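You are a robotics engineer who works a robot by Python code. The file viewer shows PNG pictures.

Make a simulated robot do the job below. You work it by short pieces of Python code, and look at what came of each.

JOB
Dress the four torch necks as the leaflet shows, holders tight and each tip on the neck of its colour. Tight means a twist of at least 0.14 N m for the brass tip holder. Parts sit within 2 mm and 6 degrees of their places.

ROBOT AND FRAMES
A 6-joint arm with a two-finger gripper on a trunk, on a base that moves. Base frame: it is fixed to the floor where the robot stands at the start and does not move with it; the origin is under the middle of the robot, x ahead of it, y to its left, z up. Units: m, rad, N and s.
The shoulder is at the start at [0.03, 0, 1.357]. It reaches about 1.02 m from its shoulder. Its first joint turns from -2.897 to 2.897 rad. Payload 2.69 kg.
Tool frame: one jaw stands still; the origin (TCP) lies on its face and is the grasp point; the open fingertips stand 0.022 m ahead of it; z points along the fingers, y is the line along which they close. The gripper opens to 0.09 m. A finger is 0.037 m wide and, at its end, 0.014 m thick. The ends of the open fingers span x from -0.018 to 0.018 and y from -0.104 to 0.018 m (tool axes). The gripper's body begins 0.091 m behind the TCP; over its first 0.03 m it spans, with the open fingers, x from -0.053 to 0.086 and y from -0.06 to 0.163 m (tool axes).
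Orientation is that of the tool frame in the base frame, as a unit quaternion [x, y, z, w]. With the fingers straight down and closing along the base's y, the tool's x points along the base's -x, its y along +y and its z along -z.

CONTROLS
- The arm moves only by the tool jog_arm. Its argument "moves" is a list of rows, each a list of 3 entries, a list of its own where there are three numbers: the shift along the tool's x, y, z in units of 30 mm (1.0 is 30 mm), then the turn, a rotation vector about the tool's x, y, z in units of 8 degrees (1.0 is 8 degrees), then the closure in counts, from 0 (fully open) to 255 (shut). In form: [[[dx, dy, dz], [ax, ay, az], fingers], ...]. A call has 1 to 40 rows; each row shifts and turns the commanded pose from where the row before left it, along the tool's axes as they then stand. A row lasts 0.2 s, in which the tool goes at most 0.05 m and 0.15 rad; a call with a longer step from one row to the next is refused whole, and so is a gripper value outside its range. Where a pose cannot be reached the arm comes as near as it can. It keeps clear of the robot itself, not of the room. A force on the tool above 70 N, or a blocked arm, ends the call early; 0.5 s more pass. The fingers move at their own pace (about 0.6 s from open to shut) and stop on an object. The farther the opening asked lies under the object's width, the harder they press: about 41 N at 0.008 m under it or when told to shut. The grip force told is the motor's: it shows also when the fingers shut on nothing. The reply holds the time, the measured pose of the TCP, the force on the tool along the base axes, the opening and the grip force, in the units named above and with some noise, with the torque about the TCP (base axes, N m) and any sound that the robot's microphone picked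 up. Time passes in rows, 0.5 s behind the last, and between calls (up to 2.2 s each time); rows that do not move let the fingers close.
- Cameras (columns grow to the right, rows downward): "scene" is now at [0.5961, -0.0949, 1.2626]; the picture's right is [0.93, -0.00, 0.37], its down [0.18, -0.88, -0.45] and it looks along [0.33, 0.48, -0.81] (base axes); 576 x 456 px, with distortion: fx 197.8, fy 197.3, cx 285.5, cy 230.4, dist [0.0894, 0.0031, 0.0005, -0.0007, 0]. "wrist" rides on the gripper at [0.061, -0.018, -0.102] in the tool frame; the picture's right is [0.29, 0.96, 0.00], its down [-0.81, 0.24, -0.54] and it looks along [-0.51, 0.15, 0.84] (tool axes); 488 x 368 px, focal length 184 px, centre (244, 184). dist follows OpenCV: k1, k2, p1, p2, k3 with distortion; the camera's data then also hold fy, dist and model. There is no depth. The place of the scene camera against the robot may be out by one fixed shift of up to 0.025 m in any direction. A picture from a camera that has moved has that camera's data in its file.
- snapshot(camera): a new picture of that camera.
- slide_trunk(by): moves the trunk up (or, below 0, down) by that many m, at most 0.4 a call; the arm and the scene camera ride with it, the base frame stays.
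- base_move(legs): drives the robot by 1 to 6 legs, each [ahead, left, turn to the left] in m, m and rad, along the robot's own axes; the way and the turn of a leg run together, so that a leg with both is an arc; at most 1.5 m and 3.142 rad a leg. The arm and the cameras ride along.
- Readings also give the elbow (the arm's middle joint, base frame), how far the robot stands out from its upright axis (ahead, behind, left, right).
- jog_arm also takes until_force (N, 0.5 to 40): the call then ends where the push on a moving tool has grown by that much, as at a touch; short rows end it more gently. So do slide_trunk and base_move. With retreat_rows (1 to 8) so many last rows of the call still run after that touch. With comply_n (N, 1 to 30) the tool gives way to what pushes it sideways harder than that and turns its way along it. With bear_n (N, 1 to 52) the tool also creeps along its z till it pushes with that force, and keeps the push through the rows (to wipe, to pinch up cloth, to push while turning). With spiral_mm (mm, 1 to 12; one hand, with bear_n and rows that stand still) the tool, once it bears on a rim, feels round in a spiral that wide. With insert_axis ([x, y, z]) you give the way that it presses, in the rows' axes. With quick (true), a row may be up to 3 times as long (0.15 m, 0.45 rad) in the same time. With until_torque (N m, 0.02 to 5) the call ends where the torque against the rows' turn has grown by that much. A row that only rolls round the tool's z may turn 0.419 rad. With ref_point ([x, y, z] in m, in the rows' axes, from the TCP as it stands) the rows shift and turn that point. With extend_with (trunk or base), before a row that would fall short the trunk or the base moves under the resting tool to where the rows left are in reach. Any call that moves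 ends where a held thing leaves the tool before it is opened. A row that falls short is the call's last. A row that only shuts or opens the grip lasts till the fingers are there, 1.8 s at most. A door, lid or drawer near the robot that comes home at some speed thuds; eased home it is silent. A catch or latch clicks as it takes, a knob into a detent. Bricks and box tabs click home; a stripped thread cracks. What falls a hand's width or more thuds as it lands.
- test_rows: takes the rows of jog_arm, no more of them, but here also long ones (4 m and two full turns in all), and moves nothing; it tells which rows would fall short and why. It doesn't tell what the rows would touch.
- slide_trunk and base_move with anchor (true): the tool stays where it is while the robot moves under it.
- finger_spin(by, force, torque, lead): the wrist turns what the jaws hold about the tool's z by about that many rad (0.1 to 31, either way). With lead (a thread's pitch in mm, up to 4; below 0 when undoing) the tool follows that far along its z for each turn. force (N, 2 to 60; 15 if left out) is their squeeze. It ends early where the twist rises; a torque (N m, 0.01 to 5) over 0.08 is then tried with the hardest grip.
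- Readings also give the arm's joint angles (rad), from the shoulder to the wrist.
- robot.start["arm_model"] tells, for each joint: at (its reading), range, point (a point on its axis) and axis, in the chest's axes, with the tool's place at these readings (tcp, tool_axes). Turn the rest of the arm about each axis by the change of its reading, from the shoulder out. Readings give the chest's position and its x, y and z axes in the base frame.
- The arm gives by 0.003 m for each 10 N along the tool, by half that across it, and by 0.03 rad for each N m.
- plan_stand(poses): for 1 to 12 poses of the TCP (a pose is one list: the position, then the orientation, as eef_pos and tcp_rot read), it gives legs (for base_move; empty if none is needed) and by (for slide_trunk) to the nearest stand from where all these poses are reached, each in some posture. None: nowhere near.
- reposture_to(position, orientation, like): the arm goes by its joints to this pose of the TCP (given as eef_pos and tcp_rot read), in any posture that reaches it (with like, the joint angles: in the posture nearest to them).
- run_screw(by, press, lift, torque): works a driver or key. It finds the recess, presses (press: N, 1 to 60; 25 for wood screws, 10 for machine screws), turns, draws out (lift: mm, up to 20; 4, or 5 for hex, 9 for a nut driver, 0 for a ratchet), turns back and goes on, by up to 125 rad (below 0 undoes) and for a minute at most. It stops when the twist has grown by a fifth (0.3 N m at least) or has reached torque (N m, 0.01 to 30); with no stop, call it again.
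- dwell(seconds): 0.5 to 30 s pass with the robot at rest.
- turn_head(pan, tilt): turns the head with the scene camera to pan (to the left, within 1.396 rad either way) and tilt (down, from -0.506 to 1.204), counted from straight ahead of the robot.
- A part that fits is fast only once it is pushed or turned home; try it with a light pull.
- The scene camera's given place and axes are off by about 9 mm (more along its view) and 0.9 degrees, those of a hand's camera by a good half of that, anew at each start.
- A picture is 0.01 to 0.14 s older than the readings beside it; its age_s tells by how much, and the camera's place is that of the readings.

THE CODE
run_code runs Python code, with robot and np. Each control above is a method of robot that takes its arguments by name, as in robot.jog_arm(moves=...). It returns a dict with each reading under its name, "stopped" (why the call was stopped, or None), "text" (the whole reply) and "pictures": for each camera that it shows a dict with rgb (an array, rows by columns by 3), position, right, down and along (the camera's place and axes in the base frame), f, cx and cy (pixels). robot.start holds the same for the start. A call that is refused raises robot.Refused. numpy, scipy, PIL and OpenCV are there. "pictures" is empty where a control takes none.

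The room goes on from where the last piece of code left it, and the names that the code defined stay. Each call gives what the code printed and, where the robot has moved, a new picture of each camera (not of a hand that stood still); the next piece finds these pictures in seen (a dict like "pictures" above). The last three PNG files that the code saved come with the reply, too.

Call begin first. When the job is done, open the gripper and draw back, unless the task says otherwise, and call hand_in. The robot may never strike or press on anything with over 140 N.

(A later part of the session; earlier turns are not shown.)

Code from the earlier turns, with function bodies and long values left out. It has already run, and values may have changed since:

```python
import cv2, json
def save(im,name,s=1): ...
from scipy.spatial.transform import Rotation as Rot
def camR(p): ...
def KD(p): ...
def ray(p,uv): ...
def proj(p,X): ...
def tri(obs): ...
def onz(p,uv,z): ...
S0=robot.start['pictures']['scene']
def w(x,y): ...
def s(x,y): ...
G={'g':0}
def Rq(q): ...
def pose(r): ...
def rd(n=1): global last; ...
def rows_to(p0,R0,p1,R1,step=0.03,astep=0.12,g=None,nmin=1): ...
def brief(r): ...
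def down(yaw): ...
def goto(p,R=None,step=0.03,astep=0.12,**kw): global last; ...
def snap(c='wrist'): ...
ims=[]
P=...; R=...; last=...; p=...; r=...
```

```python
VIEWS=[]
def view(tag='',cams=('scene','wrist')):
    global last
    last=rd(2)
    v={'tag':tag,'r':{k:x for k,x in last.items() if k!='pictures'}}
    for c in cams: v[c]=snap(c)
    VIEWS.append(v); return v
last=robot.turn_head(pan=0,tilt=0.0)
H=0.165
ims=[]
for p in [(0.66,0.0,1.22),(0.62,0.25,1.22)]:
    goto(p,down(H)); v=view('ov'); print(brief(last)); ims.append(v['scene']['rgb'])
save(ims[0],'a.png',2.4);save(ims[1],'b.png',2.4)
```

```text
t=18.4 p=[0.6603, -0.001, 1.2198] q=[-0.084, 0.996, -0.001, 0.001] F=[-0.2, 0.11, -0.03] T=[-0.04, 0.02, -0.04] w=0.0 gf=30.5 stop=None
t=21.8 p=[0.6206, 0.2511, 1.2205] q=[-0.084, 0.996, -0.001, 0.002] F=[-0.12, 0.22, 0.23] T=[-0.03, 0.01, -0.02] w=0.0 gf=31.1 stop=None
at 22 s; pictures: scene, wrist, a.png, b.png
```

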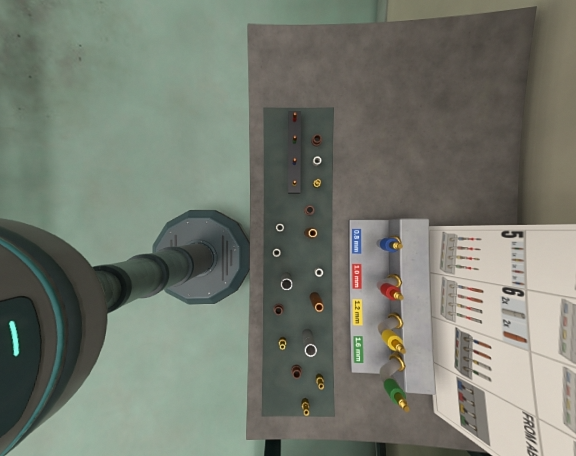

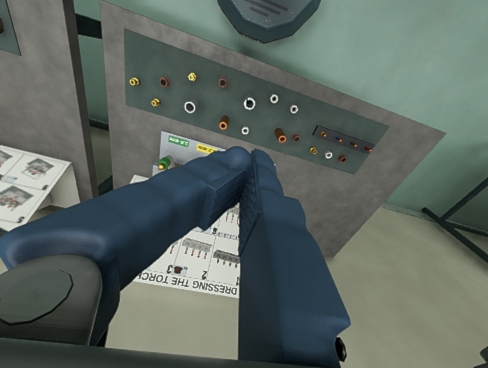

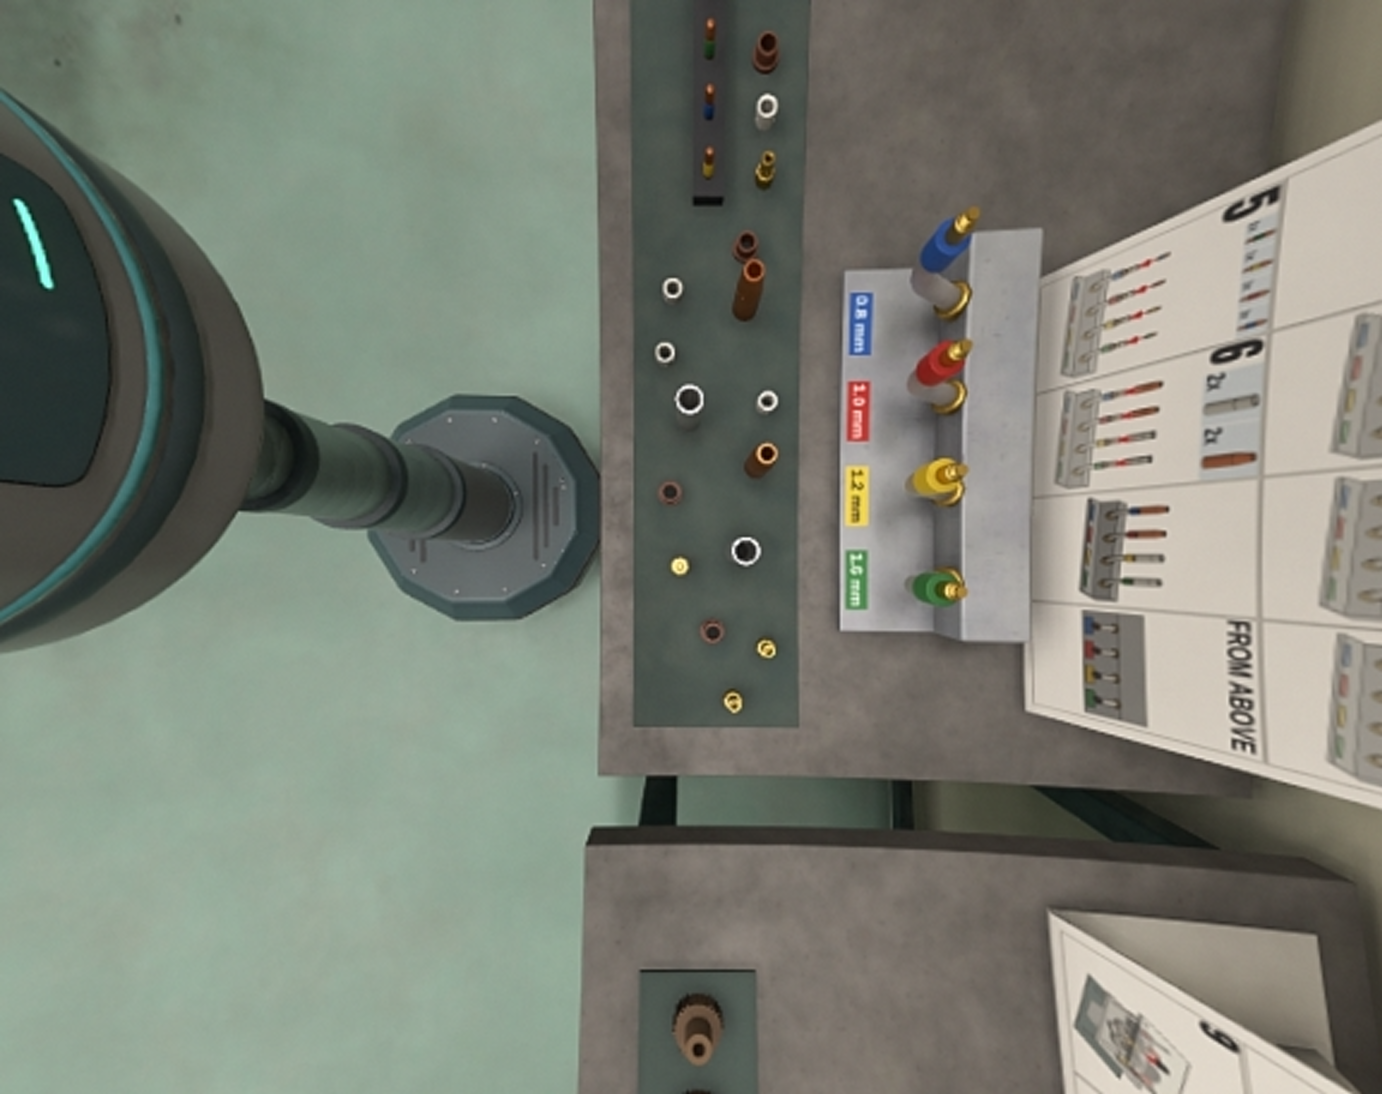

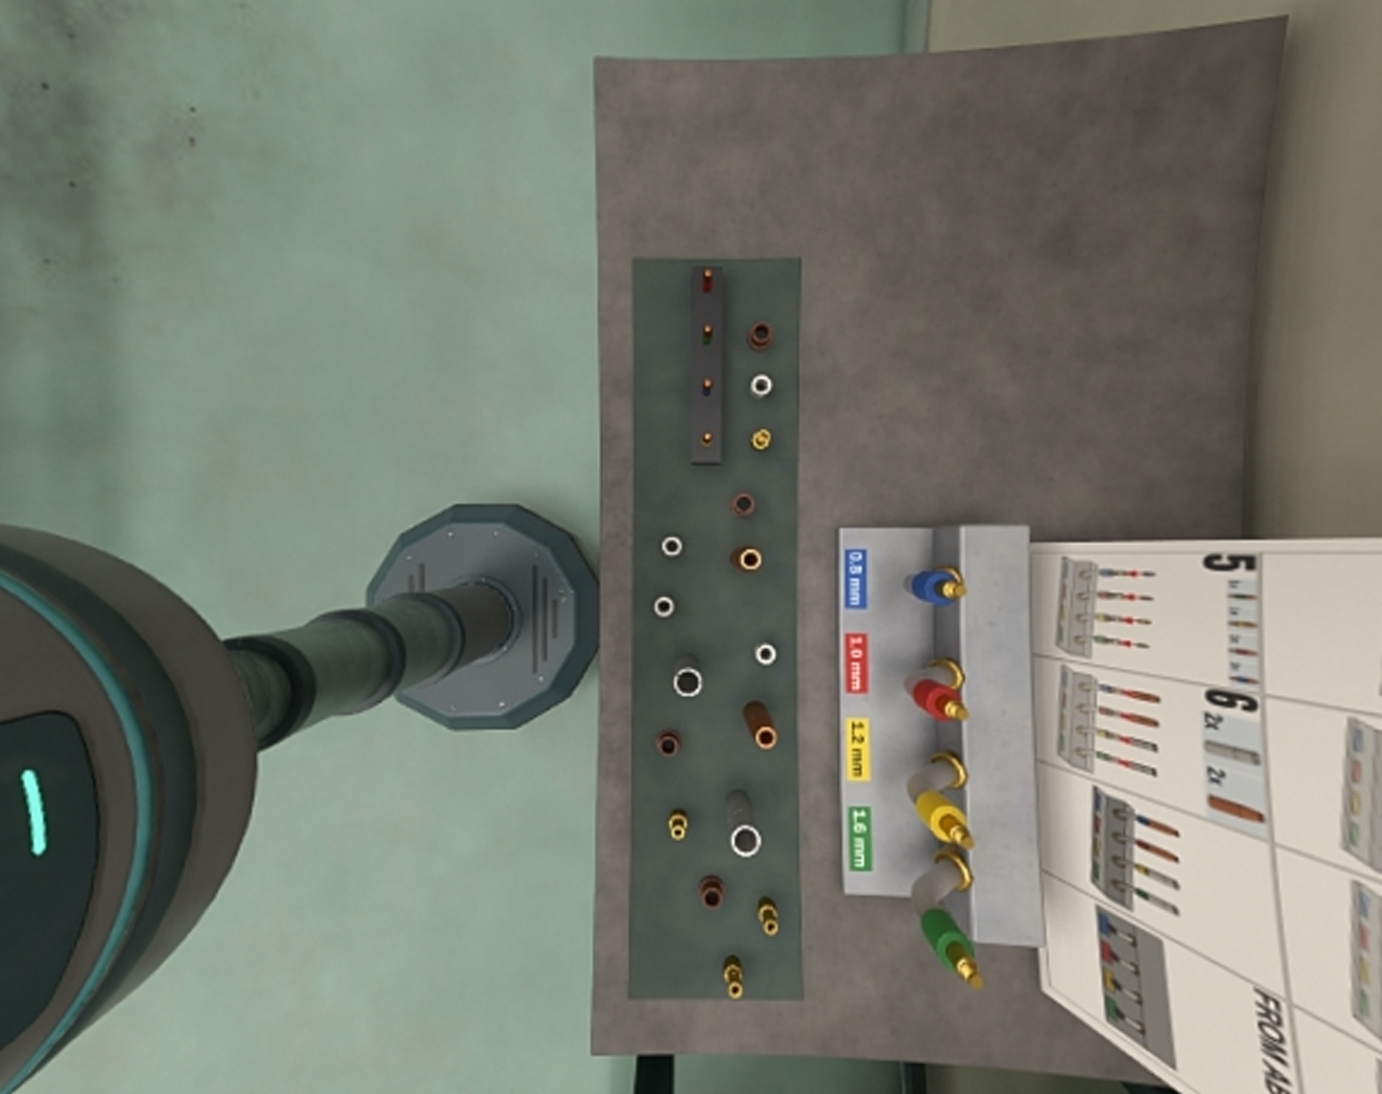

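```python
A,B=VIEWS[0]['scene'],VIEWS[1]['scene']
def u(x,y,s=2.4): return ((x+.5)/s-.5,(y+.5)/s-.5)
Rt=Rot.from_euler('z',H).as_matrix()
def T(X): return np.asarray(X)@Rt      # base -> table-aligned
def Bs(X): return np.asarray(X,float)@Rt.T
pts={'g':((958,591),(975,982)),'y':((957,470),(966,841)),'r':((964,348),(960,713)),'b':((972,215),(958,590)),
'gs':((938,589),(944,938)),'bs':((944,247),(934,588)),
'mat1':((634,726),(629,998)),'mat2':((798,726),(804,999)),'pl1':((839,631),(844,893)),'pl2':((845,270),(839,528)),
'blk1':((1029,641),(1044,946)),'blk2':((1042,229),(1029,526)),'lf':((1025,711),(1043,990)),'n1':((746,551),(745,841)),'n2':((766,454),(765,737)),'n3':((690,399),(688,682)),'n4':((754,271),(750,559)),
'lf5':((1287,178),(1262,553)),'lf6':((1263,476),(1268,835))}
for k,(a_,b_) in pts.items():
    X,e=tri([(A,u(*a_)),(B,u(*b_))]); print(k,X,T(X),e)
```

```text
g [0.8342 0.1197 0.9174] [ 0.8425 -0.0189  0.9174] [0.0017, 0.0017]
y [0.8207 0.2035 0.9149] [0.8429 0.0659 0.9149] [0.0021, 0.0021]
r [0.8082 0.2868 0.9135] [0.8443 0.1501 0.9135] [0.0009, 0.0009]
b [0.7933 0.3711 0.9151] [0.8435 0.2358 0.9151] [0.0006, 0.0006]
gs [0.836 0.119 0.884] [ 0.8442 -0.02    0.884 ] [0.0004, 0.0004]
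bs [0.7924 0.3701 0.8851] [0.8425 0.2349 0.8851] [0.001, 0.001]
mat1 [ 0.6205 -0.0697  0.7642] [ 0.6006 -0.1706  0.7642] [0.001, 0.001]
mat2 [ 0.7862 -0.0411  0.7638] [ 0.7688 -0.1697  0.7638] [0.0017, 0.0017]
pl1 [0.8103 0.0618 0.7674] [ 0.8095 -0.0721  0.7674] [0.0014, 0.0014]
pl2 [0.7499 0.4156 0.7714] [0.8079 0.2868 0.7714] [0.001, 0.001]
blk1 [0.9556 0.0883 0.8173] [ 0.9571 -0.0699  0.8173] [0.0011, 0.0011]
blk2 [0.896  0.4393 0.8187] [0.956  0.2862 0.8187] [0.0011, 0.0011]
lf [1.0013 0.0161 0.7629] [ 0.9904 -0.1486  0.7629] [0.0016, 0.0016]
n1 [0.6953 0.1247 0.8278] [0.7063 0.0088 0.8278] [0.0007, 0.0007]
n2 [0.6987 0.2142 0.8259] [0.7244 0.0965 0.8259] [0.0011, 0.0011]
n3 [0.6228 0.2505 0.8276] [0.6555 0.1448 0.8276] [0.001, 0.001]
n4 [0.6595 0.3689 0.8259] [0.7111 0.2555 0.8259] [0.0009, 0.0009]
lf5 [0.9998 0.433  0.8867] [1.0573 0.2629 0.8867] [0.0009, 0.0009]
lf6 [1.0397 0.2382 0.8786] [1.0647 0.0641 0.8786] [0.0003, 0.0003]
at 22 s; pictures: none, as the robot has not moved
```

```python
G['g']=0
def Rtool(yaw,tx=0,ty=0):  # yaw about vertical from table heading; tilt about table X, Y (deg)
    return Rt@Rot.from_rotvec(np.radians([tx,ty,0])).as_matrix()@down(np.radians(yaw))
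plan=[((0.70,0.20,1.08),0,0,0),((0.80,0.10,1.06),0,0,-18),((0.78,-0.05,1.05),0,18,0),((0.72,-0.12,1.03),0,0,12),
((0.72,0.05,1.05),-45,0,0),((0.70,0.0,1.04),-90,0,0),((0.70,0.18,1.05),-90,0,-18),((0.72,0.28,1.06),-90,-18,0),((0.74,0.28,1.05),-135,0,0),((0.78,0.22,1.05),-165,0,0),
((0.74,0.12,1.10),-100,15,10),((0.72,0.2,1.04),-20,-18,0),((0.80,0.10,1.04),45,0,0),((0.82,0.15,1.04),90,0,0),((0.82,0.0,1.05),90,15,0),((0.82,0.1,1.07),90,0,18),((0.80,0.25,1.05),135,0,0),((0.78,0.2,1.12),60,-15,-10),((0.72,0.08,1.02),0,0,0)]
ims=[]
for p,yw,tx,ty in plan:
    goto(Bs(p),Rtool(yw,tx,ty))
    if last['stopped']: break
    v=view('cal'); pp,RR=pose(last)
    print(p,yw,tx,ty,'err',(T(pp)-p)*1000,Rot.from_matrix(RR@Rtool(yw,tx,ty).T).as_rotvec(),last['trunk travel left (down, up)'])
    ims.append(v)
def sheet(L,n,s=1):
    L=list(L)
    while len(L)%n: L.append(L[0]*0)
    im=np.vstack([np.hstack(L[i:i+n]) for i in range(0,len(L),n)])
    return cv2.resize(im,None,fx=s,fy=s,interpolation=cv2.INTER_AREA if s<1 else cv2.INTER_CUBIC)
save(sheet([v['scene']['rgb'] for v in ims],5,0.6),'a.png');save(sheet([v['wrist']['rgb'] for v in ims],5,0.7),'b.png')
```

```text
(0.7, 0.2, 1.08) 0 0 0 err [-0.1173 -1.0554 -1.    ] [-0.0003  0.004  -0.0009] [-0.426, 0.114]
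(0.8, 0.1, 1.06) 0 0 -18 err [1.1507 0.271  1.2   ] [0.0017 0.0041 0.0015] [-0.426, 0.114]
(0.78, -0.05, 1.05) 0 18 0 err [-1.9414 -0.585  -0.    ] [ 0.0009 -0.0075 -0.0019] [-0.426, 0.114]
(0.72, -0.12, 1.03) 0 0 12 err [-0.4902  1.5095 -0.1   ] [-0.0051  0.0013 -0.0014] [-0.426, 0.114]
(0.72, 0.05, 1.05) -45 0 0 err [1.1286 0.7421 0.5   ] [ 0.0082 -0.0005  0.0003] [-0.426, 0.114]
(0.7, 0.0, 1.04) -90 0 0 err [-1.3372  0.4491  1.3   ] [-0.0041 -0.0018  0.002 ] [-0.426, 0.114]
(0.7, 0.18, 1.05) -90 0 -18 err [ 2.072  -0.1746 -1.5   ] [-0.0047  0.0019 -0.0009] [-0.426, 0.114]
(0.72, 0.28, 1.06) -90 -18 0 err [-16.4992 -89.768  -10.1   ] [ 0.3122 -0.2265  0.0415] [-0.426, 0.114]
(0.74, 0.28, 1.05) -135 0 0 err [-14.1658 -33.5731  -0.6   ] [-0.0544 -0.1138  0.2797] [-0.426, 0.114]
(0.78, 0.22, 1.05) -165 0 0 err [-41.4568  19.9515  -2.1   ] [-0.0897 -0.0838  0.5643] [-0.426, 0.114]
(0.74, 0.12, 1.1) -100 15 10 err [ -1.6196 109.2327 -48.7   ] [-0.3027 -0.2715 -0.529 ] [-0.426, 0.114]
(0.72, 0.2, 1.04) -20 -18 0 err [-0.2909 -0.0989 -0.3   ] [-0.0035 -0.0003 -0.0006] [-0.426, 0.114]
(0.8, 0.1, 1.04) 45 0 0 err [-35.9113  43.749    0.8   ] [-0.1155 -0.1117 -0.4959] [-0.426, 0.114]
(0.82, 0.15, 1.04) 90 0 0 err [-56.2732  -4.7715  -0.3   ] [-0.0736 -0.1727 -1.225 ] [-0.426, 0.114]
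(0.82, 0.0, 1.05) 90 15 0 err [-55.0894 144.4232 -11.8   ] [-0.3153 -0.0582 -1.2252] [-0.426, 0.114]
(0.82, 0.1, 1.07) 90 0 18 err [-54.8757  44.4889 -32.1   ] [-0.2075 -0.4859 -1.1799] [-0.426, 0.114]
(0.8, 0.25, 1.05) 135 0 0 err [ -35.4186 -103.2917  -11.7   ] [ 0.0138 -0.2268 -1.9293] [-0.426, 0.114]
(0.78, 0.2, 1.12) 60 -15 -10 err [-13.5952 -43.5591 -68.8   ] [ 0.1423 -0.0386 -0.5118] [-0.426, 0.114]
(0.72, 0.08, 1.02) 0 0 0 err [22.5723 40.4669 14.3   ] [-0.1262 -0.0567  0.2526] [-0.426, 0.114]
at 60 s; pictures: scene, wrist, a.png, b.png
```

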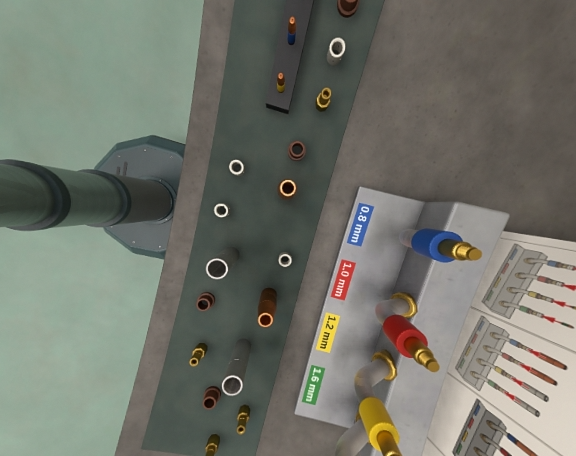

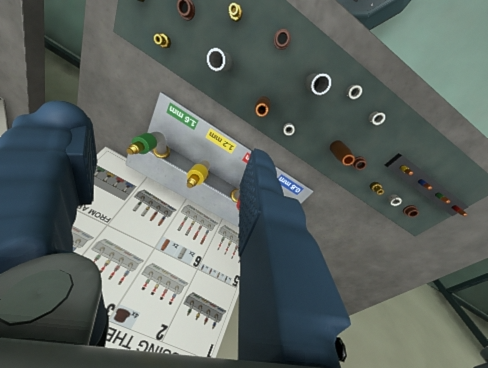

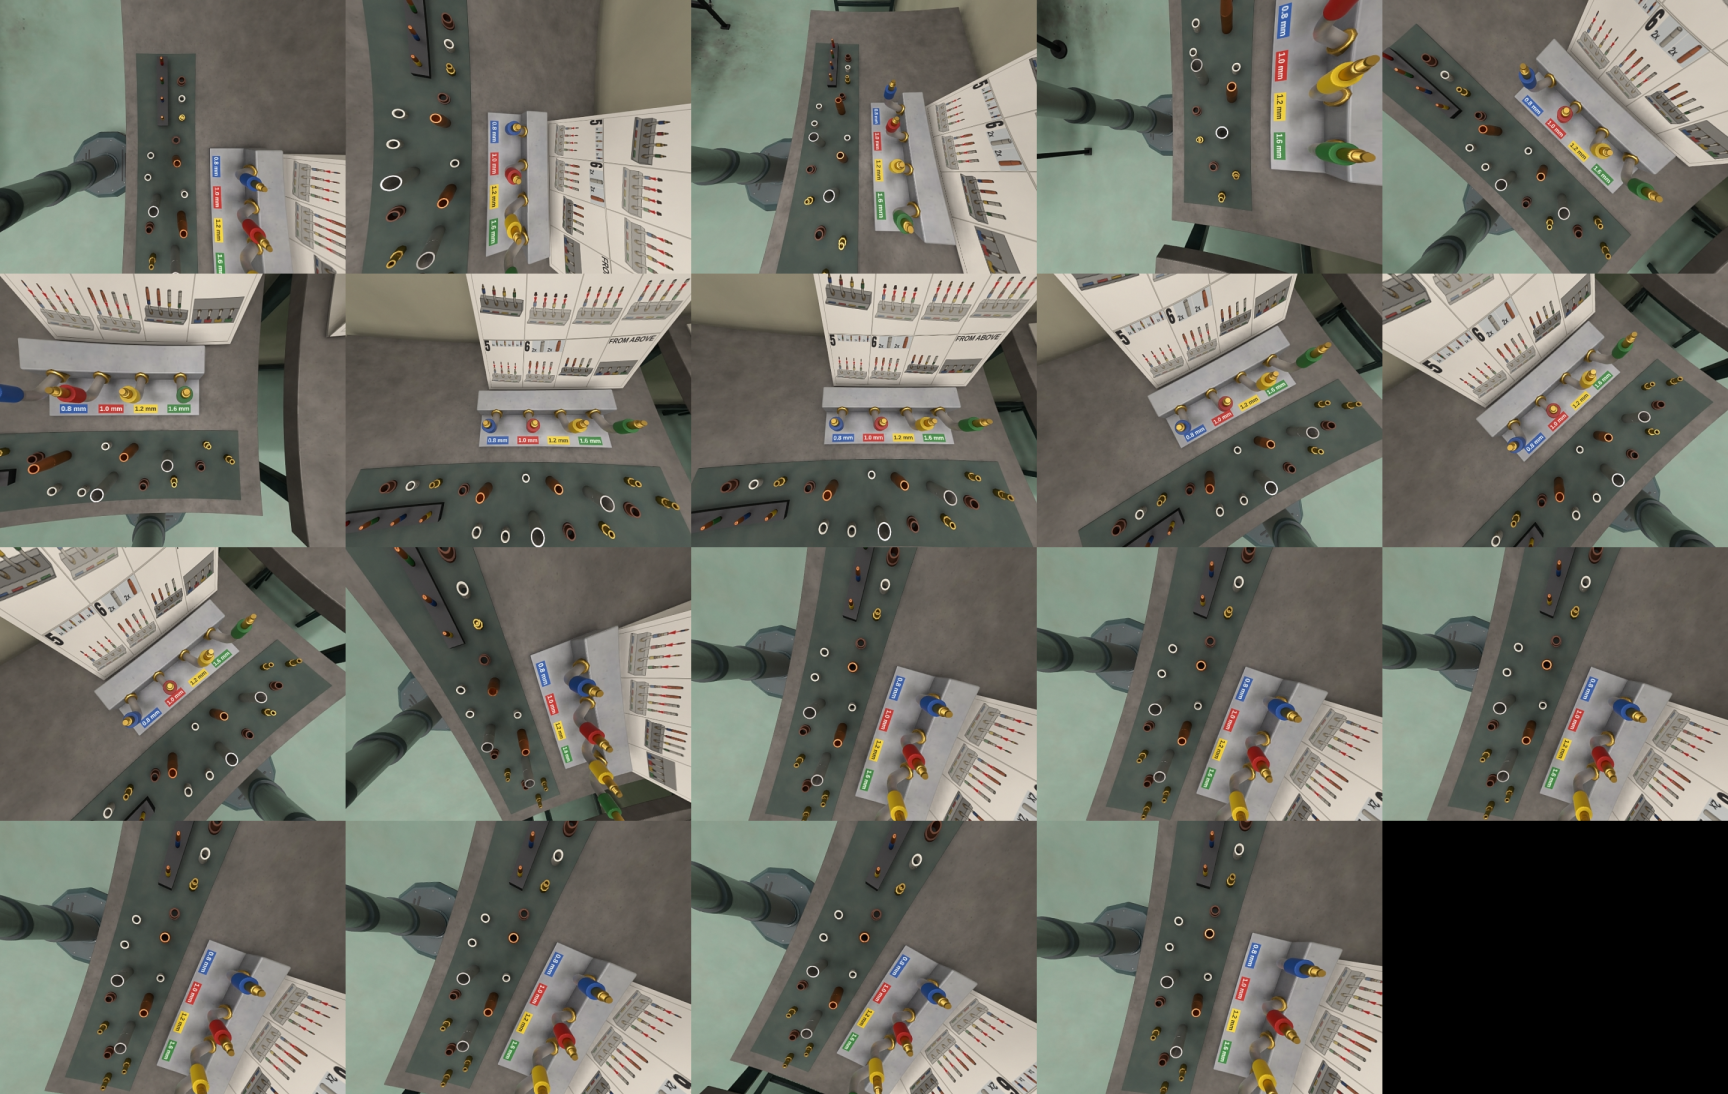

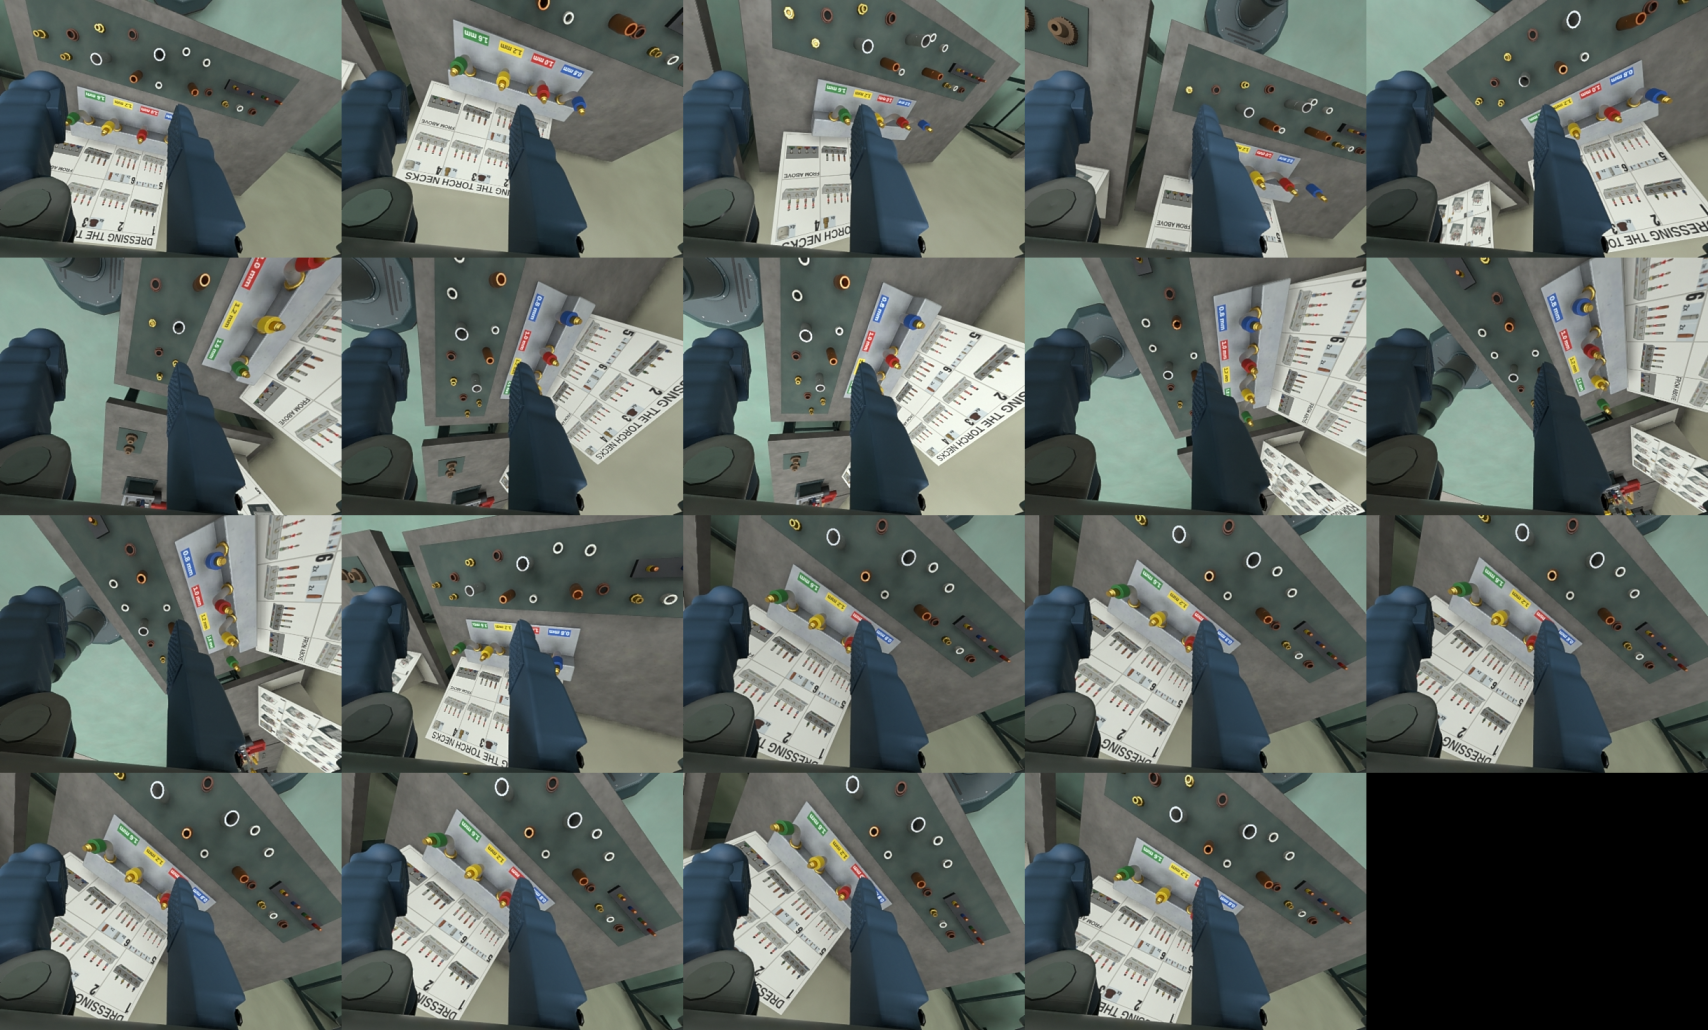

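```python
for v in VIEWS[2:]:
    print(T(v['r']['eef_pos']),v['r']['joint angles'],v['r']['contact_force'],v['r'].get("joints allow a turn about the tool's z of"))
print(last['text'])
p0,R0=pose(last)
for p,yw,tx,ty in [((0.72,0.08,1.02),0,0,0),((0.80,0.10,1.04),45,0,0),((0.72,0.28,1.06),-90,-18,0)]:
    print(robot.test_rows(moves=rows_to(p0,R0,Bs(p),Rtool(yw,tx,ty)))['text'])
```

```text
[0.6999 0.1989 1.079 ] [-0.145, 0.689, 0.0, 2.032, 0.002, 0.421, 0.145] [-0.5, 0.7, -0.6] [2.793, -3.142]
[0.8012 0.1003 1.0612] [0.061, 0.78, 0.0, 1.951, 0.215, 0.096, -0.272] [0.9, 0.1, 0.1] [3.316, -2.793]
[ 0.7781 -0.0506  1.05  ] [0.433, 0.951, 0.0, 1.567, 0.412, 0.791, -0.749] [0.7, -0.1, 0.8] [3.665, -2.269]
[ 0.7195 -0.1185  1.0299] [0.428, 0.962, 0.0, 1.599, -0.127, 0.773, -0.326] [-0.4, 0.8, -0.4] [3.316, -2.618]
[0.7211 0.0507 1.0505] [0.164, 0.777, 0.0, 1.958, 0.017, 0.401, 0.607] [-0.5, 0.5, 0.0] [2.269, -3.491]
[0.6987 0.0004 1.0413] [0.269, 0.787, 0.0, 1.986, -0.014, 0.363, 1.314] [-0.6, 0.1, -0.1] [1.571, -4.363]
[0.7021 0.1798 1.0485] [-0.119, 0.714, 0.0, 2.241, 0.295, -0.131, 1.393] [-0.7, 0.4, -0.5] [1.745, -4.363]
[0.7035 0.1902 1.0499] [-0.164, 0.716, 0.0, 2.208, 1.026, -0.099, 0.702] [-0.4, -0.6, -0.8] [2.443, -3.84]
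[0.7258 0.2464 1.0494] [-0.269, 0.773, 0.0, 1.988, 2.847, -0.298, -0.517] [-0.2, 0.4, -0.2] [3.491, -2.443]
[0.7385 0.24   1.0479] [-0.255, 0.794, 0.0, 1.93, 2.854, -0.356, -0.307] [1.1, -0.3, 0.0] [3.316, -2.618]
[0.7384 0.2292 1.0513] [-0.232, 0.78, 0.0, 1.951, 2.864, -0.337, -0.386] [0.4, 0.0, -0.5] [3.316, -2.618]
[0.7197 0.1999 1.0397] [-0.283, 0.841, 0.0, 1.901, 2.552, -0.569, -1.981] [0.3, -0.1, -0.2] [4.887, -1.047]
[0.7641 0.1437 1.0408] [-0.093, 0.838, 0.0, 1.861, 2.765, -0.424, -2.995] [0.2, -0.2, -0.2] [5.934, 0.0]
[0.7637 0.1452 1.0397] [-0.101, 0.84, 0.0, 1.866, 2.716, -0.415, -2.993] [-0.1, -0.2, -0.1] [5.934, 0.0]
[0.7649 0.1444 1.0382] [-0.098, 0.838, 0.0, 1.873, 2.709, -0.4, -3.004] [0.4, 1.0, 0.0] [5.934, 0.0]
[0.7651 0.1445 1.0379] [-0.101, 0.838, 0.0, 1.873, 2.684, -0.4, -2.988] [0.1, -0.4, 0.8] [5.934, 0.0]
[0.7646 0.1467 1.0383] [-0.11, 0.838, 0.0, 1.88, 2.656, -0.389, -3.004] [0.3, 0.5, 0.3] [5.934, 0.0]
[0.7664 0.1564 1.0512] [-0.143, 0.813, 0.0, 1.89, 2.578, -0.41, -3.005] [-0.5, -0.1, -0.5] [5.934, 0.0]
[0.7426 0.1205 1.0343] [-0.038, 0.82, 0.0, 1.934, 2.766, -0.36, -3.005] [-0.6, -0.6, -0.7] [5.934, 0.0]
time_s: 60.3
eef_pos: [0.7127, 0.2408, 1.0343]
tcp_rot: [-0.207, 0.976, -0.065, 0.023]
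contact_force: [-0.6, -0.6, -0.7]
mean force: [-0.14, 0.24, 0.17]
torque: [0.03, -0.01, 0.02]
gripper_width: 0.0896
grasp_force: 0.0
joint angles: [-0.038, 0.82, 0.0, 1.934, 2.766, -0.36, -3.005]
elbow: [0.5171, 0.2274, 1.6046]
joints allow a turn about the tool's z of: [5.934, 0.0]
trunk travel left (down, up): [-0.426, 0.114]
robot x, y, heading: [0.1711, 0.1599, 0.168]
stands out: [0.595, 0.27, 0.27, 0.27]
chest position: [0.1752, 0.1609, 1.3568]
chest axes: [[0.9864, 0.1642, -0.0034], [-0.1642, 0.9864, -0.0001], [0.0033, 0.0006, 1.0]]
head pan, tilt: [0.0, -0.002]
would fall short: row 1, 2, 3 (row 1: joint 6 at its end (1 is at the shoulder); short by 0.006 m and 0.035 rad; another posture of the arm reaches the last pose; with extend_with the robot looks for a place from which the rows are in reach)
would fall short: row 1, 2, 3, 4, 5 (row 1: joint 6 at its end (1 is at the shoulder); short by 0.011 m and 0.087 rad; another posture of the arm reaches the last pose; with extend_with the robot looks for a place from which the rows are in reach)
every row is in reach
at 60 s; pictures: scene, wrist
```

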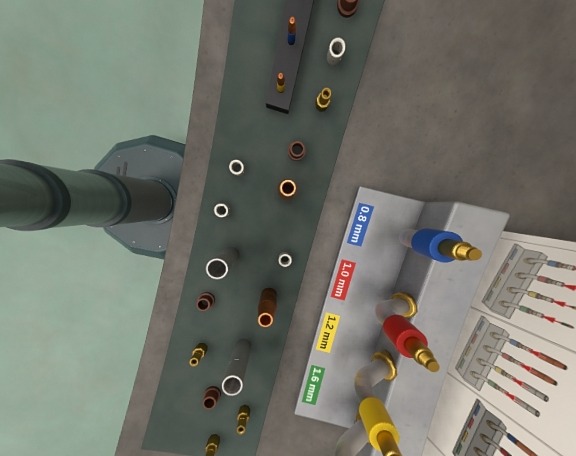

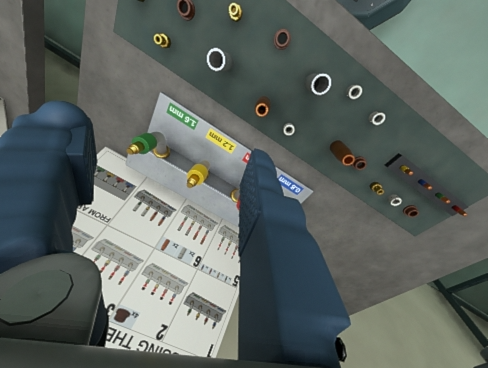

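```python
def goto(p,R=None,step=0.03,astep=0.12,check=True,**kw):
    global last
    p0,R0=pose(last); p=np.array(p,float); R=R0 if R is None else R
    rows=rows_to(p0,R0,p,R,step,astep)
    while rows:
        last=robot.jog_arm(moves=rows[:40],**kw); rows=rows[40:]
        if last['stopped']: print('STOP',last['stopped']); break
    p1,R1=pose(last)
    if check and not kw and (np.linalg.norm(p1-p)>0.006 or Rot.from_matrix(R1@R.T).magnitude()>0.03):
        print(last['text']); raise RuntimeError('pose not reached')
    return last
goto(Bs((0.70,0.12,1.27)),Rtool(-15)); print(brief(last),last['joint angles'])
p,R=pose(last)
last=robot.reposture_to(position=list(p),orientation=list(Rot.from_matrix(Rtool(0)).as_quat()),like=[0,0.4,0,1.9,0,0.8,0]); print(last['text'])
```

```text
time_s: 61.3
eef_pos: [0.7028, 0.2371, 1.0822]
tcp_rot: [-0.16, 0.985, -0.056, 0.021]
contact_force: [-0.6, 0.1, 1.1]
torque: [0.01, 0.01, 0.02]
gripper_width: 0.0896
grasp_force: 0.0
joint angles: [-0.03, 0.705, 0.0, 1.981, 2.862, -0.428, -3.016]
elbow: [0.4856, 0.2209, 1.6383]
out of reach, approached as far as the arm can: row 2 (row 2: joint 4, 6 at its end (1 is at the shoulder); short by 0.011 m and 0.035 rad)
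joints allow a turn about the tool's z of: [5.934, 0.0]
trunk travel left (down, up): [-0.426, 0.114]
robot x, y, heading: [0.1711, 0.1599, 0.168]
stands out: [0.585, 0.27, 0.27, 0.27]
chest position: [0.1754, 0.161, 1.3568]
chest axes: [[0.9864, 0.1643, -0.0035], [-0.1643, 0.9864, -0.0001], [0.0035, 0.0007, 1.0]]
head pan, tilt: [0.0, -0.002]
Traceback (most recent call last):
  File "code14", line 13, in <module>
    goto(Bs((0.70,0.12,1.27)),Rtool(-15)); print(brief(last),last['joint angles'])
    ~~~~^^^^^^^^^^^^^^^^^^^^^^^^^^^^^^^^^
  File "code14", line 11, in goto
    print(last['text']); raise RuntimeError('pose not reached')
                         ^^^^^^^^^^^^^^^^^^^^^^^^^^^^^^^^^^^^^^
RuntimeError: pose not reached
at 61 s; pictures: scene, wrist
```

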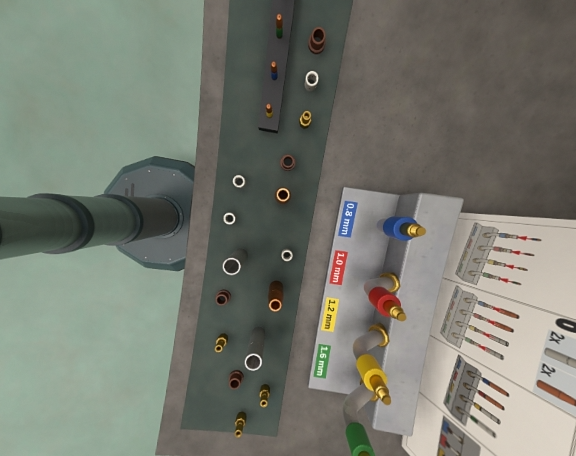

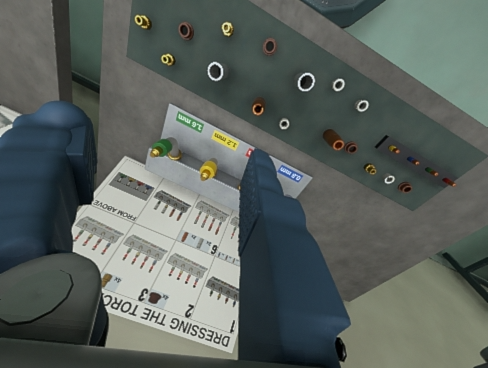

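```python
last=robot.slide_trunk(by=0.11); print(brief(last))
last=robot.reposture_to(position=[float(x) for x in Bs((0.72,0.14,1.27))],orientation=[float(x) for x in Rot.from_matrix(Rtool(0)).as_quat()],like=[0,0.6,0,1.9,0,0.6,0]); print(last['text'])
```

```text
t=63.2 p=[0.7021, 0.2378, 1.192] q=[-0.16, 0.985, -0.057, 0.021] F=[-0.5, -0.2, -0.1] T=[-0.02, 0.02, 0.0] w=0.0896 gf=0.1 stop=None
time_s: 67.5
eef_pos: [0.688, 0.2552, 1.2705]
tcp_rot: [-0.084, 0.996, -0.001, 0.0]
contact_force: [0.0, 0.3, -0.1]
torque: [0.03, 0.02, 0.02]
gripper_width: 0.0896
grasp_force: 0.1
joint angles: [-0.019, 0.539, 0.0, 1.983, -0.002, 0.616, 0.017]
elbow: [0.4391, 0.2111, 1.792]
trunk travel left (down, up): [-0.536, 0.004]
robot x, y, heading: [0.1711, 0.1599, 0.168]
stands out: [0.576, 0.27, 0.27, 0.27]
chest position: [0.1763, 0.1614, 1.4634]
chest axes: [[0.9864, 0.1643, -0.0031], [-0.1643, 0.9864, -0.0001], [0.003, 0.0006, 1.0]]
head pan, tilt: [0.0, -0.002]
at 68 s; pictures: scene, wrist
```

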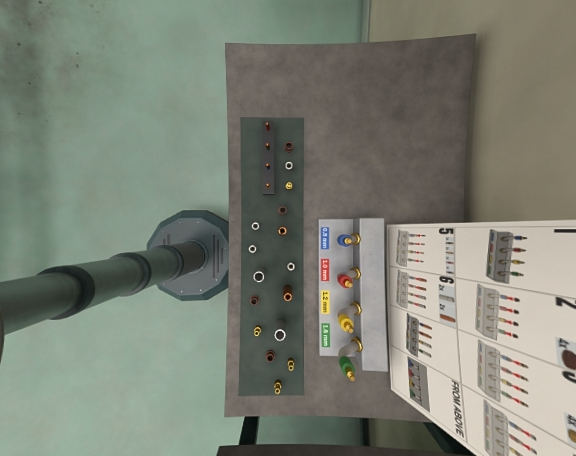

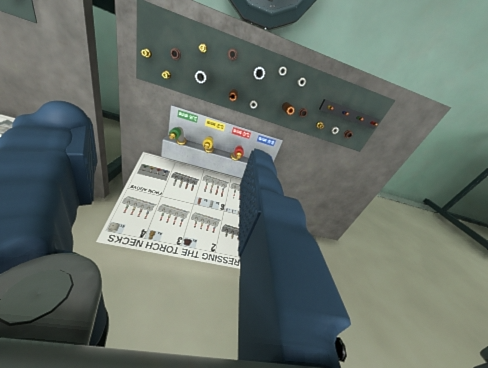

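```python
last=robot.slide_trunk(by=-0.2); print(brief(last))
last=robot.slide_trunk(by=-0.24,anchor=True); print(last['text'])
n0=len(VIEWS); print(n0)
plan=[((0.72,0.08,1.02),0,0,0),((0.80,0.10,1.04),45,0,0),((0.82,0.15,1.04),90,0,0),((0.82,0.0,1.05),90,15,0),((0.82,0.1,1.07),90,0,18),((0.80,0.25,1.05),135,0,0),((0.78,0.2,1.12),60,-15,-10),((0.74,0.12,1.05),0,0,-10),
((0.72,0.2,1.04),-60,-18,0),((0.74,0.28,1.05),-135,0,0),((0.78,0.22,1.05),-160,0,0),((0.74,0.12,1.10),-100,15,10),((0.70,0.30,1.02),-30,0,0),((0.74,0.0,1.02),0,0,0)]
ims=[]
for p,yw,tx,ty in plan:
    goto(Bs(p),Rtool(yw,tx,ty))
    if last['stopped']: break
    v=view('cal2'); pp,RR=pose(last)
    print(p,yw,tx,ty,'err',(T(pp)-p)*1000,Rot.from_matrix(RR@Rtool(yw,tx,ty).T).as_rotvec(),last['joint angles'])
    ims.append(v)
save(sheet([v['scene']['rgb'] for v in ims],5,0.6),'a.png');save(sheet([v['wrist']['rgb'] for v in ims],5,0.7),'b.png')
```

```text
t=70.5 p=[0.688, 0.2561, 1.0704] q=[-0.083, 0.997, -0.001, -0.001] F=[0.5, -0.3, -0.1] T=[0.0, -0.04, 0.0] w=0.0896 gf=0.0 stop=None
time_s: 74.5
eef_pos: [0.6878, 0.2562, 1.0709]
tcp_rot: [-0.083, 0.997, -0.001, -0.001]
contact_force: [-0.1, 0.1, -0.1]
torque: [-0.01, -0.02, 0.03]
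gripper_width: 0.0896
grasp_force: 0.0
joint angles: [-0.019, 0.23, 0.0, 1.728, -0.002, 1.18, 0.017]
elbow: [0.3277, 0.1913, 1.4153]
trunk travel left (down, up): [-0.096, 0.444]
robot x, y, heading: [0.1711, 0.1599, 0.168]
stands out: [0.571, 0.27, 0.27, 0.27]
chest position: [0.1731, 0.1606, 1.0292]
chest axes: [[0.9864, 0.1643, -0.0025], [-0.1643, 0.9864, 0.0], [0.0025, 0.0005, 1.0]]
head pan, tilt: [0.0, -0.002]
21
(0.72, 0.08, 1.02) 0 0 0 err [ 0.187   1.0078 -1.9   ] [-0.0002  0.002   0.0033] [0.101, 0.278, 0.0, 1.81, 0.0, 1.051, -0.105]
(0.8, 0.1, 1.04) 45 0 0 err [-0.7561 -1.4391  1.6   ] [ 0.0001 -0.0045 -0.0016] [0.056, 0.436, 0.0, 1.508, 0.002, 1.19, -0.84]
(0.82, 0.15, 1.04) 90 0 0 err [ 0.2958 -0.5051 -1.1   ] [-0.002   0.0069 -0.0065] [-0.033, 0.494, 0.0, 1.419, -0.002, 1.232, -1.531]
(0.82, 0.0, 1.05) 90 15 0 err [0.6138 1.0262 1.5   ] [ 0.0033 -0.0045  0.0015] [0.311, 0.567, 0.0, 1.29, 0.257, 1.368, -1.946]
(0.82, 0.1, 1.07) 90 0 18 err [-0.0255 -0.5318 -1.3   ] [-0.0003 -0.0021  0.0042] [0.045, 0.689, 0.0, 1.038, -0.016, 1.724, -1.621]
(0.8, 0.25, 1.05) 135 0 0 err [-1.5843  0.6628 -0.9   ] [ 0.     0.    -0.006] [-0.206, 0.464, 0.0, 1.438, 0.0, 1.237, -2.145]
(0.78, 0.2, 1.12) 60 -15 -10 err [ 0.3558  0.0416 -0.    ] [0.0003 0.003  0.0028] [-0.25, 0.297, 0.0, 1.531, -0.316, 1.223, -0.705]
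(0.74, 0.12, 1.05) 0 0 -10 err [ 1.7999 -1.1279  1.7   ] [ 0.0058 -0.0039  0.0024] [0.026, 0.199, 0.0, 1.836, 0.009, 0.923, -0.031]
(0.72, 0.2, 1.04) -60 -18 0 err [ 0.5802  0.8712 -1.    ] [-0.0142 -0.     -0.002 ] [-0.286, 0.316, 0.0, 1.733, -0.335, 1.208, 1.475]
(0.74, 0.28, 1.05) -135 0 0 err [-0.0981 -0.8391  1.7   ] [ 0.0053  0.0027 -0.0007] [-0.279, 0.337, 0.0, 1.63, 0.005, 1.169, 2.635]
(0.78, 0.22, 1.05) -160 0 0 err [-0.1897  0.5092 -2.3   ] [0.0014 0.0024 0.0035] [-0.161, 0.403, 0.0, 1.538, 0.003, 1.199, 2.948]
(0.74, 0.12, 1.1) -100 15 10 err [-0.173  -0.1911  1.5   ] [ 0.0028 -0.0043 -0.0027] [0.129, 0.374, 0.0, 1.473, 0.239, 1.503, 1.576]
(0.7, 0.3, 1.02) -30 0 0 err [-1.3817 -0.279  -1.    ] [-0.0043 -0.0013  0.0026] [-0.344, 0.291, 0.0, 1.789, -0.002, 1.061, 0.866]
(0.74, 0.0, 1.02) 0 0 0 err [-0.3524 -0.5969 -0.1   ] [ 0.      0.     -0.0049] [0.248, 0.351, 0.0, 1.696, 0.002, 1.091, -0.243]
at 116 s; pictures: scene, wrist, a.png, b.png
```

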